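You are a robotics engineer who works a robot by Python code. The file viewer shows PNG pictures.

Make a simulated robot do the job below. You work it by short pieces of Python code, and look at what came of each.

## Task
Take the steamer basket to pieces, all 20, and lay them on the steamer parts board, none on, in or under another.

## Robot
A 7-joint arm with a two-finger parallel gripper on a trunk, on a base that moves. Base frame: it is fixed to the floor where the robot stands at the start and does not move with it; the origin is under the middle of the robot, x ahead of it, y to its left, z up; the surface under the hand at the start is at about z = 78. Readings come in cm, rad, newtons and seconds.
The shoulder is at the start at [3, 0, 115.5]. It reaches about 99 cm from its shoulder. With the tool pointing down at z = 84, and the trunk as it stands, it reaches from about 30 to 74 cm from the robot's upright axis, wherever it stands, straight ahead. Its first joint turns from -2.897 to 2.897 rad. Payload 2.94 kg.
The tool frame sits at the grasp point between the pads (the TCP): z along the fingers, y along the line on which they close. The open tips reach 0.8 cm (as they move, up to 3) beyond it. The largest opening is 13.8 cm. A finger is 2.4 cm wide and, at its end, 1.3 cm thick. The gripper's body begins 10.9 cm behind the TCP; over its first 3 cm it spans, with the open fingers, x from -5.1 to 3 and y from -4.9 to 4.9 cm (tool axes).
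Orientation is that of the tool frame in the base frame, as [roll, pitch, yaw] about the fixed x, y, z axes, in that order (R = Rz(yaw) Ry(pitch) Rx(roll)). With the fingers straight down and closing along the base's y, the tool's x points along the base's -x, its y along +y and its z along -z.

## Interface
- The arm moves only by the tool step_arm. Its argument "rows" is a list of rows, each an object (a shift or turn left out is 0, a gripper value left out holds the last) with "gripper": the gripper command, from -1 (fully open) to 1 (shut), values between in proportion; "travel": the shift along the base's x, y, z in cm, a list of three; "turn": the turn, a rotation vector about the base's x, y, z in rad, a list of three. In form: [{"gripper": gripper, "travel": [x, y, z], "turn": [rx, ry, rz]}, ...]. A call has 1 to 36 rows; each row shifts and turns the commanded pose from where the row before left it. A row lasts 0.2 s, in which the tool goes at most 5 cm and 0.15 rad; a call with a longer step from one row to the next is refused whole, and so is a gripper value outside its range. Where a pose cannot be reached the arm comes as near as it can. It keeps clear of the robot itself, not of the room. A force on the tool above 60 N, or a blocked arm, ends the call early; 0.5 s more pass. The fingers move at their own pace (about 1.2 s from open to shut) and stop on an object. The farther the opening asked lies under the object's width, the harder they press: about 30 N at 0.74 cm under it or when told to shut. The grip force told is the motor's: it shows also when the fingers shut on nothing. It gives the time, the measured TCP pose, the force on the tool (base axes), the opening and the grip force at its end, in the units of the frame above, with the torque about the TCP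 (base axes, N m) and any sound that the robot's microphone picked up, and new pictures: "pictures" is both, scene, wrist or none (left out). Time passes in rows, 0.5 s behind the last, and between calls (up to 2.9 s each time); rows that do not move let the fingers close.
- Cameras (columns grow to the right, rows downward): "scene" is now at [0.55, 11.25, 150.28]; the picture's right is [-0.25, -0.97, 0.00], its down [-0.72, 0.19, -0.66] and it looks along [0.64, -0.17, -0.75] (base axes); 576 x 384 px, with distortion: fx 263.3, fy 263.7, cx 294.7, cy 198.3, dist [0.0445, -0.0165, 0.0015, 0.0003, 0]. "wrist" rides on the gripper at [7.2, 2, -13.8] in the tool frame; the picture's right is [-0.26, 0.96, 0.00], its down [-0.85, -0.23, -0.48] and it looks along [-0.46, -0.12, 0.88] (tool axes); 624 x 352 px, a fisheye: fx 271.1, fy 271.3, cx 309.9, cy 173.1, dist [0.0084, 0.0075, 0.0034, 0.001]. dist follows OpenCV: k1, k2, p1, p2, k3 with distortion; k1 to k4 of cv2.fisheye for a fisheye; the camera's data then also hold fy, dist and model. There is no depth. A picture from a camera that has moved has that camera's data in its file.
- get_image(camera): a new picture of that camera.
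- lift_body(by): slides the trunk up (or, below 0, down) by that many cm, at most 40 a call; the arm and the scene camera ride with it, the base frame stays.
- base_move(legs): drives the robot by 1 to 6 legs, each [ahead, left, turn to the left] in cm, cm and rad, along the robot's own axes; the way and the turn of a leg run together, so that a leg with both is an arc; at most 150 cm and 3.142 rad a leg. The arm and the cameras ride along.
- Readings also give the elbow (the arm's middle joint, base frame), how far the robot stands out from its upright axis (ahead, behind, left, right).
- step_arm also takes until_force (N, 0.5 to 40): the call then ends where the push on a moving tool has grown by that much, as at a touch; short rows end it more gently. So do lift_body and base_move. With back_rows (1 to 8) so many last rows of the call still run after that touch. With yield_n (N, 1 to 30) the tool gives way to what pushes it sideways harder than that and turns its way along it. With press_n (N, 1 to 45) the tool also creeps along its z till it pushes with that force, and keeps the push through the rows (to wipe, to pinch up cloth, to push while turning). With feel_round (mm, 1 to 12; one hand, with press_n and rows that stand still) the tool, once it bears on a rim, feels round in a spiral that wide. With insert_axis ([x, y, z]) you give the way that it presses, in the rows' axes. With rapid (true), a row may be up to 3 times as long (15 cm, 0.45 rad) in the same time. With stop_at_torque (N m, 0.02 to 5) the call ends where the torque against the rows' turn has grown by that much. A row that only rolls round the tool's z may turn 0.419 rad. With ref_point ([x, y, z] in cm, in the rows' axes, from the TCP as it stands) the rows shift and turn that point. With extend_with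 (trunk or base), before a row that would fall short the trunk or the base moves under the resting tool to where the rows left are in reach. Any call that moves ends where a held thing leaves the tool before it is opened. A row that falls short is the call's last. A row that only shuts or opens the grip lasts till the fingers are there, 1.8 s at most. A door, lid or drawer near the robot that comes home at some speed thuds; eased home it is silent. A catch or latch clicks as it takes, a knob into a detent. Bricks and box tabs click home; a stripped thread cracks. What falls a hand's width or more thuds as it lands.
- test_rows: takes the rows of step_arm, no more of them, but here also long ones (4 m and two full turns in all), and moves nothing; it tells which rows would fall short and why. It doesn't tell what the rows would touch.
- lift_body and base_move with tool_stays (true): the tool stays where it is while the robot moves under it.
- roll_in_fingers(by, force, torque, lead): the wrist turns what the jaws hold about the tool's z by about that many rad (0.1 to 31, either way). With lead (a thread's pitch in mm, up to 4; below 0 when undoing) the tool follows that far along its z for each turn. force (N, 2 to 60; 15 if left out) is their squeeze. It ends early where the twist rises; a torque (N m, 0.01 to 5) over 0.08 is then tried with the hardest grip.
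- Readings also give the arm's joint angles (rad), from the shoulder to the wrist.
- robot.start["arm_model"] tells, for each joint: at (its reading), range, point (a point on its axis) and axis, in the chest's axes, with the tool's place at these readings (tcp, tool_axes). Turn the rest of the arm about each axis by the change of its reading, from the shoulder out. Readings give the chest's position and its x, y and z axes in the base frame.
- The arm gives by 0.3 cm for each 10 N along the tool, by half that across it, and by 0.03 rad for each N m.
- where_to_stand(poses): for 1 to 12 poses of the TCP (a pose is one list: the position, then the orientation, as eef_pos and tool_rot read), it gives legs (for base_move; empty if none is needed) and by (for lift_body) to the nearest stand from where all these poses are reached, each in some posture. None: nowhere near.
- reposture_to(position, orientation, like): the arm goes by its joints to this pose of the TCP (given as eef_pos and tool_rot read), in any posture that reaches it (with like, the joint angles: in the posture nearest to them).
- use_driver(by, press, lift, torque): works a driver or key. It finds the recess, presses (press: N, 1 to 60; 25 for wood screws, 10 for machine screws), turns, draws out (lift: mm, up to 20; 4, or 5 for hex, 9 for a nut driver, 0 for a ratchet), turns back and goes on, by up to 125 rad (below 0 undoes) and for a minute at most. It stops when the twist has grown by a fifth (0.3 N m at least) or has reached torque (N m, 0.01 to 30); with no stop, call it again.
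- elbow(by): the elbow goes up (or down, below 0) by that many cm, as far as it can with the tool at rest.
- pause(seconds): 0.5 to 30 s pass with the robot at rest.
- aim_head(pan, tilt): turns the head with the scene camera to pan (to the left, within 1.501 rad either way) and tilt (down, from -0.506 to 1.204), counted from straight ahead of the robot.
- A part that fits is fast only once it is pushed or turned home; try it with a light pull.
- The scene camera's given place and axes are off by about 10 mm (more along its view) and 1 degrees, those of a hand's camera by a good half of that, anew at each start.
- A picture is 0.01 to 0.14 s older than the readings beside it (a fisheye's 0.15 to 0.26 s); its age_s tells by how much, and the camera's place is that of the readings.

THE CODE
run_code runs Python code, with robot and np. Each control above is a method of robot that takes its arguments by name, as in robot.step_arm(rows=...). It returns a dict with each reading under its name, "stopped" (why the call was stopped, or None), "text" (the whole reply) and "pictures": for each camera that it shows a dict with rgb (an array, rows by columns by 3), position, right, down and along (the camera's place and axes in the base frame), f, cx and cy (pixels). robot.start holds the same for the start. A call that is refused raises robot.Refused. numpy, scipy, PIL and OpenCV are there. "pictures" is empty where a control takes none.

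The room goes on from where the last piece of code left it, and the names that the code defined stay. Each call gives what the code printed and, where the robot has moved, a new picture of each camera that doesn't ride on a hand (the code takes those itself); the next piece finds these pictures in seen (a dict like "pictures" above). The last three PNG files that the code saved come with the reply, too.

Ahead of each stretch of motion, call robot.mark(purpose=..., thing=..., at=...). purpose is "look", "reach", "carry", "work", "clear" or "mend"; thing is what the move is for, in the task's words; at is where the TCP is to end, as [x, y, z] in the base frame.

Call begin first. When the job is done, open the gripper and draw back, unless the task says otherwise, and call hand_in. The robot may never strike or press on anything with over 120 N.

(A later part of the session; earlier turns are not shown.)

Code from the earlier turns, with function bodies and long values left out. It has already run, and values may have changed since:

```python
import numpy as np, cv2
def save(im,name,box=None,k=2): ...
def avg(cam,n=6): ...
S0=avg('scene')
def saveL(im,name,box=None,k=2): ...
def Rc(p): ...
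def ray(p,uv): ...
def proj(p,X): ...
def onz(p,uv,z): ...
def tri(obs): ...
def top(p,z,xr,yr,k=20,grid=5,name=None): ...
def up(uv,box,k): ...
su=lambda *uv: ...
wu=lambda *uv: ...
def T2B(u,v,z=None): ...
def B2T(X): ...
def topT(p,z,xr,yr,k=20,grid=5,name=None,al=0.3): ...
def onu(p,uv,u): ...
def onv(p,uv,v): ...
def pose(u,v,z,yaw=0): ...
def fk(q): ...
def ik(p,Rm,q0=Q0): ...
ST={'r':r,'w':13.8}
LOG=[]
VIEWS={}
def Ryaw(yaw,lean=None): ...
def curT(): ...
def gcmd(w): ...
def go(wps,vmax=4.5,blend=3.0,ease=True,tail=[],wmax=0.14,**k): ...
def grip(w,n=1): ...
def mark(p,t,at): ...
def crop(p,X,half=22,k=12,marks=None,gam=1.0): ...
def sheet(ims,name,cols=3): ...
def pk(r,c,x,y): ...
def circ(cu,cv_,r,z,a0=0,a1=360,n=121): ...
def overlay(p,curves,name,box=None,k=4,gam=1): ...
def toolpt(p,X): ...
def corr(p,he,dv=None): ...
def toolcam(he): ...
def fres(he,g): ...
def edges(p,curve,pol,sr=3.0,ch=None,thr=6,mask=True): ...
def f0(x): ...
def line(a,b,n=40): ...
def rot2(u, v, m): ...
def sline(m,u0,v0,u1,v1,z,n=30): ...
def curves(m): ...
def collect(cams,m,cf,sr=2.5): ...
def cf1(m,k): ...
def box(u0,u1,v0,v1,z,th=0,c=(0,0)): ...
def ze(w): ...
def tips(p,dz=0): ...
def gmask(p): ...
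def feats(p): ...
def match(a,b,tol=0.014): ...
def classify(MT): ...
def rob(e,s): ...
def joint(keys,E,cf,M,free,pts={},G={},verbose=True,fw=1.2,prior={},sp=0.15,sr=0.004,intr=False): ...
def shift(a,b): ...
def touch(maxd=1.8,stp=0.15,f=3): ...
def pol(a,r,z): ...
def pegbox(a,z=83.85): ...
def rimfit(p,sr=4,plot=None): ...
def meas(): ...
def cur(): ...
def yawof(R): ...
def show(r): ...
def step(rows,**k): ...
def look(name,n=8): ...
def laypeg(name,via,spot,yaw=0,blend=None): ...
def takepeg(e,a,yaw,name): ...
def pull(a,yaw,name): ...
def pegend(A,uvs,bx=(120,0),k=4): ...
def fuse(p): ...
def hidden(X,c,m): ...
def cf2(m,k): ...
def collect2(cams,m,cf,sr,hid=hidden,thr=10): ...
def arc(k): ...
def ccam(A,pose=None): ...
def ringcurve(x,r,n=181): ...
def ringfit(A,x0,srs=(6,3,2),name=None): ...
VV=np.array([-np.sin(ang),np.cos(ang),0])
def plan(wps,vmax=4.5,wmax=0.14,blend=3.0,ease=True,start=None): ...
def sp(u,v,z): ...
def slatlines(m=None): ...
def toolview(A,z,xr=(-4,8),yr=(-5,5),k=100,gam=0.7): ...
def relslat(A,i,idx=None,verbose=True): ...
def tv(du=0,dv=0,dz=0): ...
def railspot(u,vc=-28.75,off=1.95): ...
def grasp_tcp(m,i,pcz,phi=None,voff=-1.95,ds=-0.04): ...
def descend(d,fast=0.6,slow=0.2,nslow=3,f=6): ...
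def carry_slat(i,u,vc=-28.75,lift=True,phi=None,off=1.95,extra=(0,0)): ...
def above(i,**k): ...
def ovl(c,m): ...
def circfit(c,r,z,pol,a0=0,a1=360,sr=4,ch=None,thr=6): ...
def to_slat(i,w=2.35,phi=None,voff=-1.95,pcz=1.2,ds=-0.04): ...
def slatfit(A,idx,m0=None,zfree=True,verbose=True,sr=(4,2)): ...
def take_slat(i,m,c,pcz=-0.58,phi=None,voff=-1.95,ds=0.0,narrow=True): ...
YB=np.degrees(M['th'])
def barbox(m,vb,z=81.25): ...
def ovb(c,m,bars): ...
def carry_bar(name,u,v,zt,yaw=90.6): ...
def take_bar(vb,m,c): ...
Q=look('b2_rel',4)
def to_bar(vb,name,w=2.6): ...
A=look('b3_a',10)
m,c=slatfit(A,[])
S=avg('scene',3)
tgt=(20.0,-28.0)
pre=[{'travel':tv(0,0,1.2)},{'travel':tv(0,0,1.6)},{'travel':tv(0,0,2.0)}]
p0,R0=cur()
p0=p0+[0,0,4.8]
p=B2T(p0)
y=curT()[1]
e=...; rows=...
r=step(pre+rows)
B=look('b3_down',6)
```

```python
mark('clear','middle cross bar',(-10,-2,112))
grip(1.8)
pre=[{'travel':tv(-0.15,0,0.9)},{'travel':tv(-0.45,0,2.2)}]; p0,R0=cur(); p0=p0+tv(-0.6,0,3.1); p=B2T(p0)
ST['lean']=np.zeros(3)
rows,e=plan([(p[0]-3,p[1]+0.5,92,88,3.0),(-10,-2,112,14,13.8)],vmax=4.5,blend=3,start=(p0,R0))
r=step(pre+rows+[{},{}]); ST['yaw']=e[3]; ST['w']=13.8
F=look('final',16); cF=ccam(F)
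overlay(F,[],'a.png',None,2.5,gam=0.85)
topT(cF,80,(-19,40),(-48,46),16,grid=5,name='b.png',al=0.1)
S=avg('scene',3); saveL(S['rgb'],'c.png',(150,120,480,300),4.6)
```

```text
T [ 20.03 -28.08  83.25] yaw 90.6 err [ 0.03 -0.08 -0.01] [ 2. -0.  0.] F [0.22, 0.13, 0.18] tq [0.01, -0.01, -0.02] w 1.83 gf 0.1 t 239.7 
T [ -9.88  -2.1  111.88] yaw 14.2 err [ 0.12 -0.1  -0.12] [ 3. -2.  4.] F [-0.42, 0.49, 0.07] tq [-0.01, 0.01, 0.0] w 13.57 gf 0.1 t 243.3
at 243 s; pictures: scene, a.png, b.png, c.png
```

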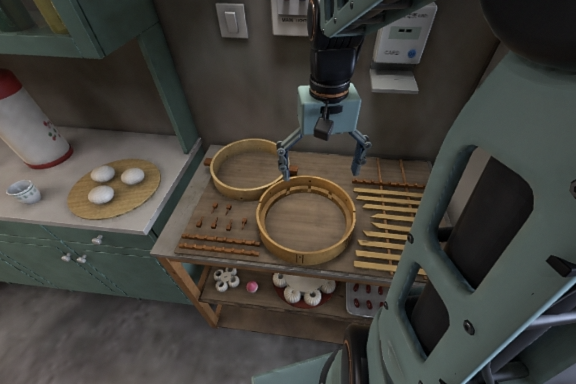

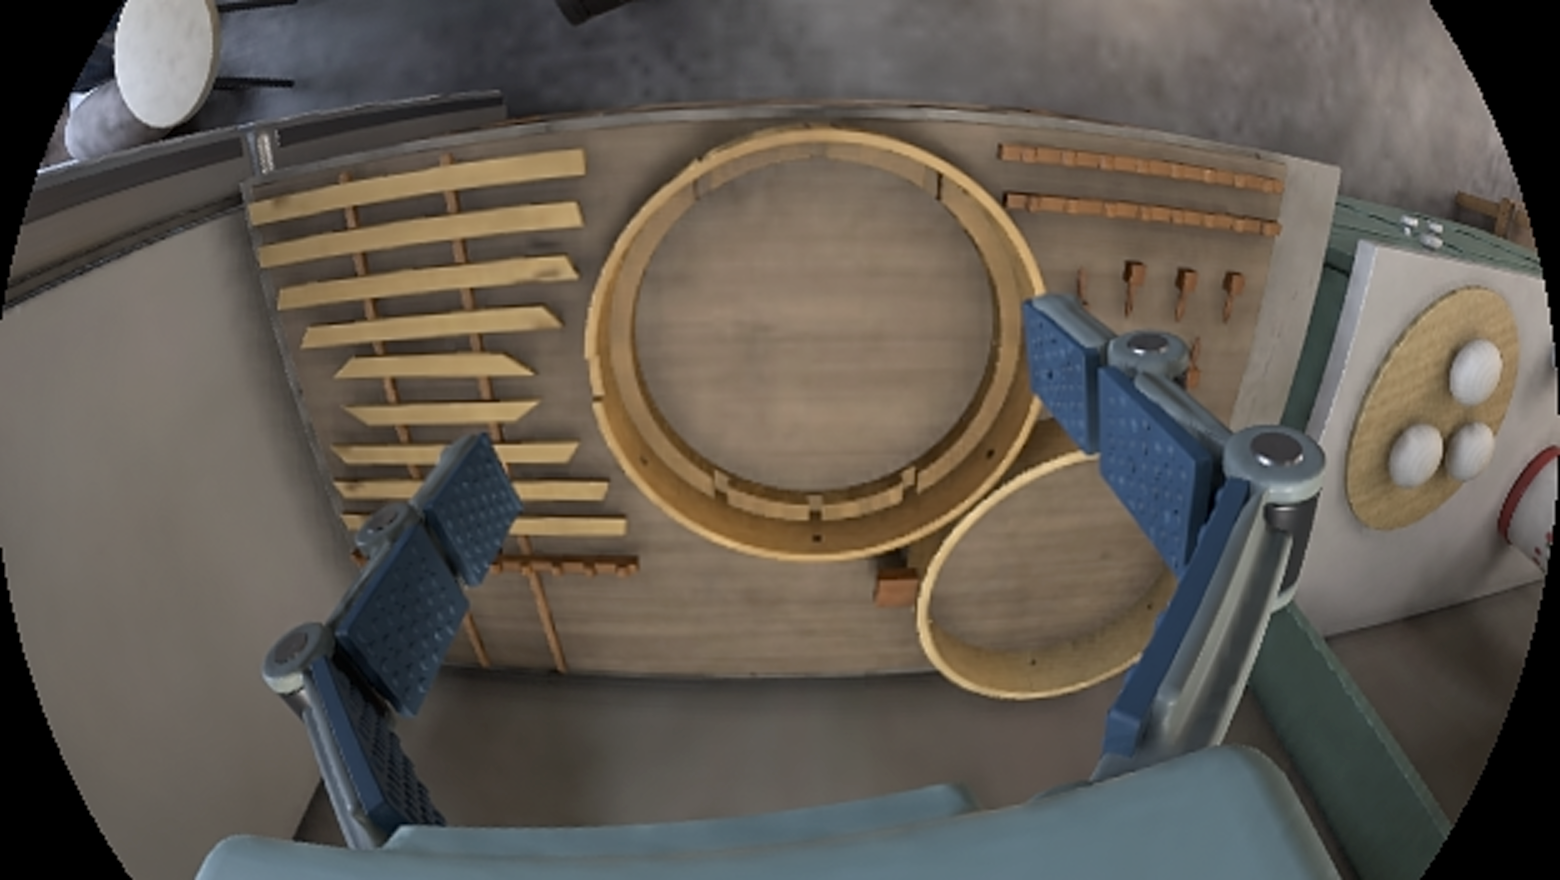

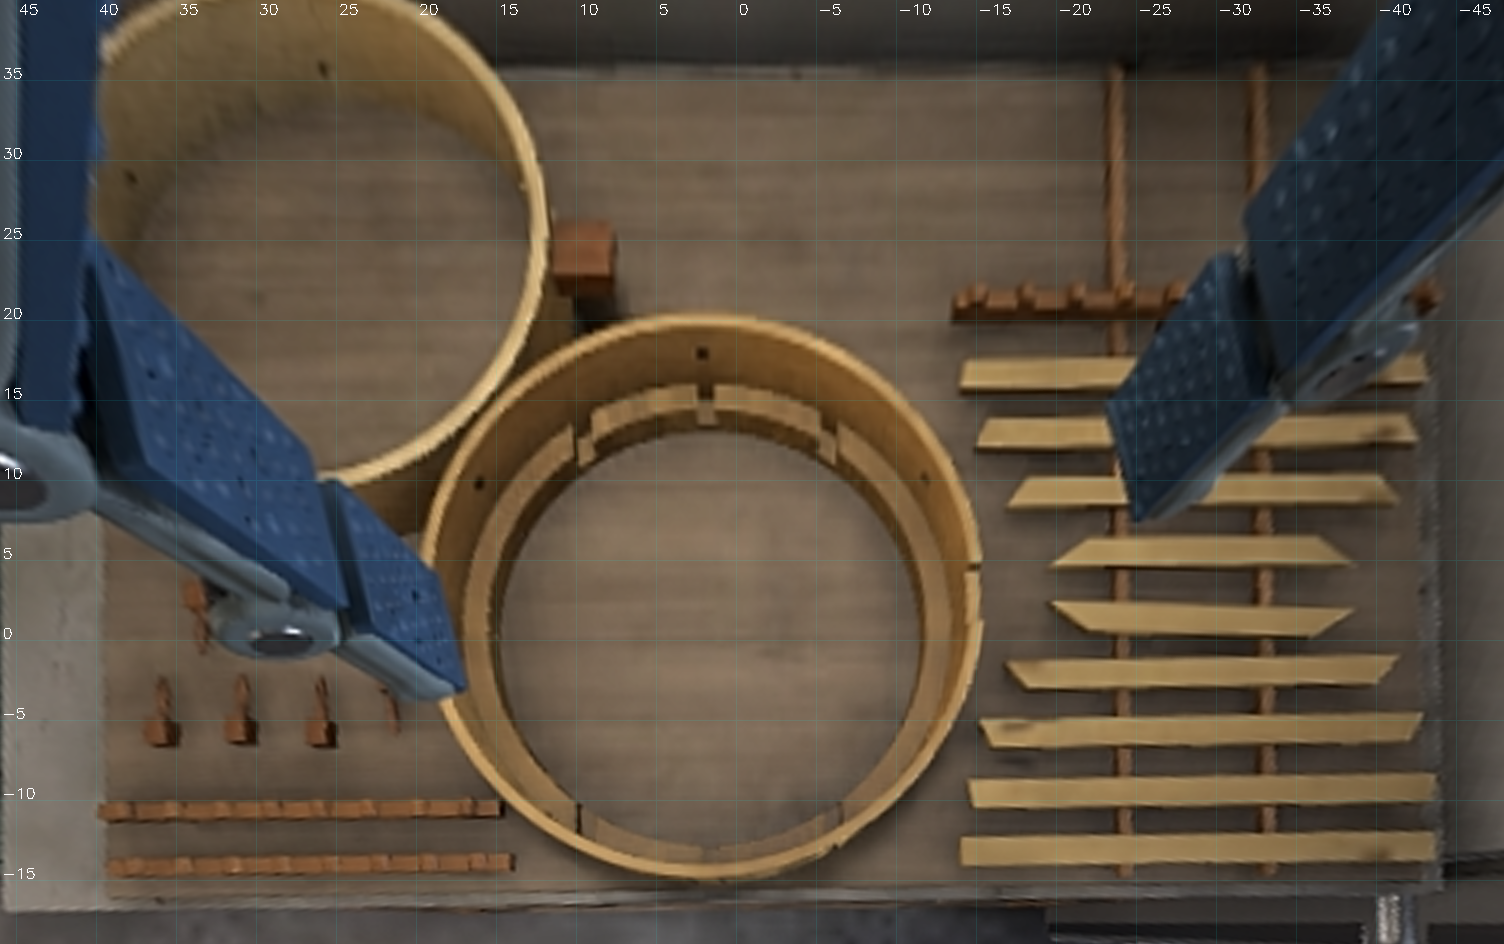

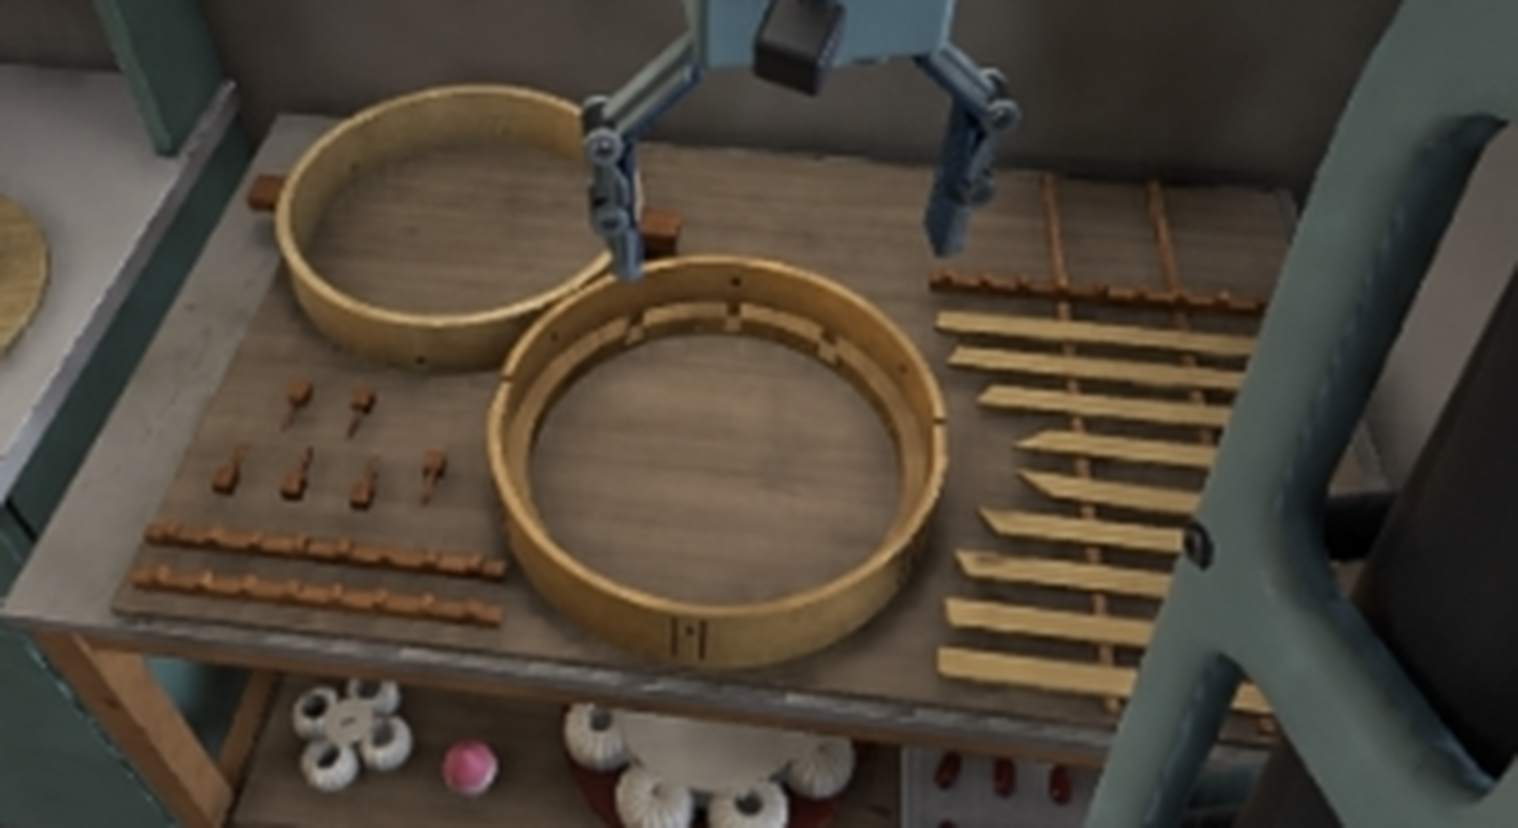

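```python
for k in ('final','b2_a','b3_a'):
    V_=VIEWS[k]; xr=ringfit(V_,[21.3,25.15,84.65,0,0],srs=(4,2)); mm,cc=slatfit(V_,[],verbose=False)
    print(k,'outer',round(mm['cu'],2),round(mm['cv'],2),'ring gap',round(np.hypot(xr[0]-mm['cu'],xr[1]-mm['cv'])-15.57-14.705,2))
f=lambda uv,z:B2T(onz(cF,np.array(uv)/2.5,z))[0].round(1)
print('near slat right end',f((251,212),80.4),'second',f((259,257),80.4),'board right edge',f((276,300),79))
print('bar 2 ends',f((1006,201),80.2),f((1281,229),80.2),'board left edge',f((1275,250),79))
b=f((1006,206),80.2); print('bar-ring gap',round(np.hypot(b[0]-mm['cu'],b[1]-mm['cv'])-15.57,1))
print([l for L in LOG for l in L['text'].split('\n') if 'sound' in l.lower() or 'thud' in l.lower() or 'click' in l.lower()])
```

```text
ring [20.76 25.02 85.24] slope deg [-0.37  0.86] 97 0.05
final outer 0.46 1.73 ring gap 0.63
ring [21.32 25.16 84.72] slope deg [0.23 0.29] 143 0.11
b2_a outer 0.66 1.69 ring gap 0.98
ring [21.15 25.01 85.01] slope deg [0.13 0.29] 96 0.08
b3_a outer 0.59 1.69 ring gap 0.81
near slat right end [-13.  -43.   80.4] second [ -9.2 -43.1  80.4] board right edge [ -5.  -43.6  79. ]
bar 2 ends [-10.4  14.8  80.2] [-10.7  39.9  80.2] board left edge [-8.7 40.8 79. ]
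bar-ring gap 1.3
[]
at 243 s; pictures: none, as the robot has not moved
```

Request:
hand_in()

```text
Handed in.
```

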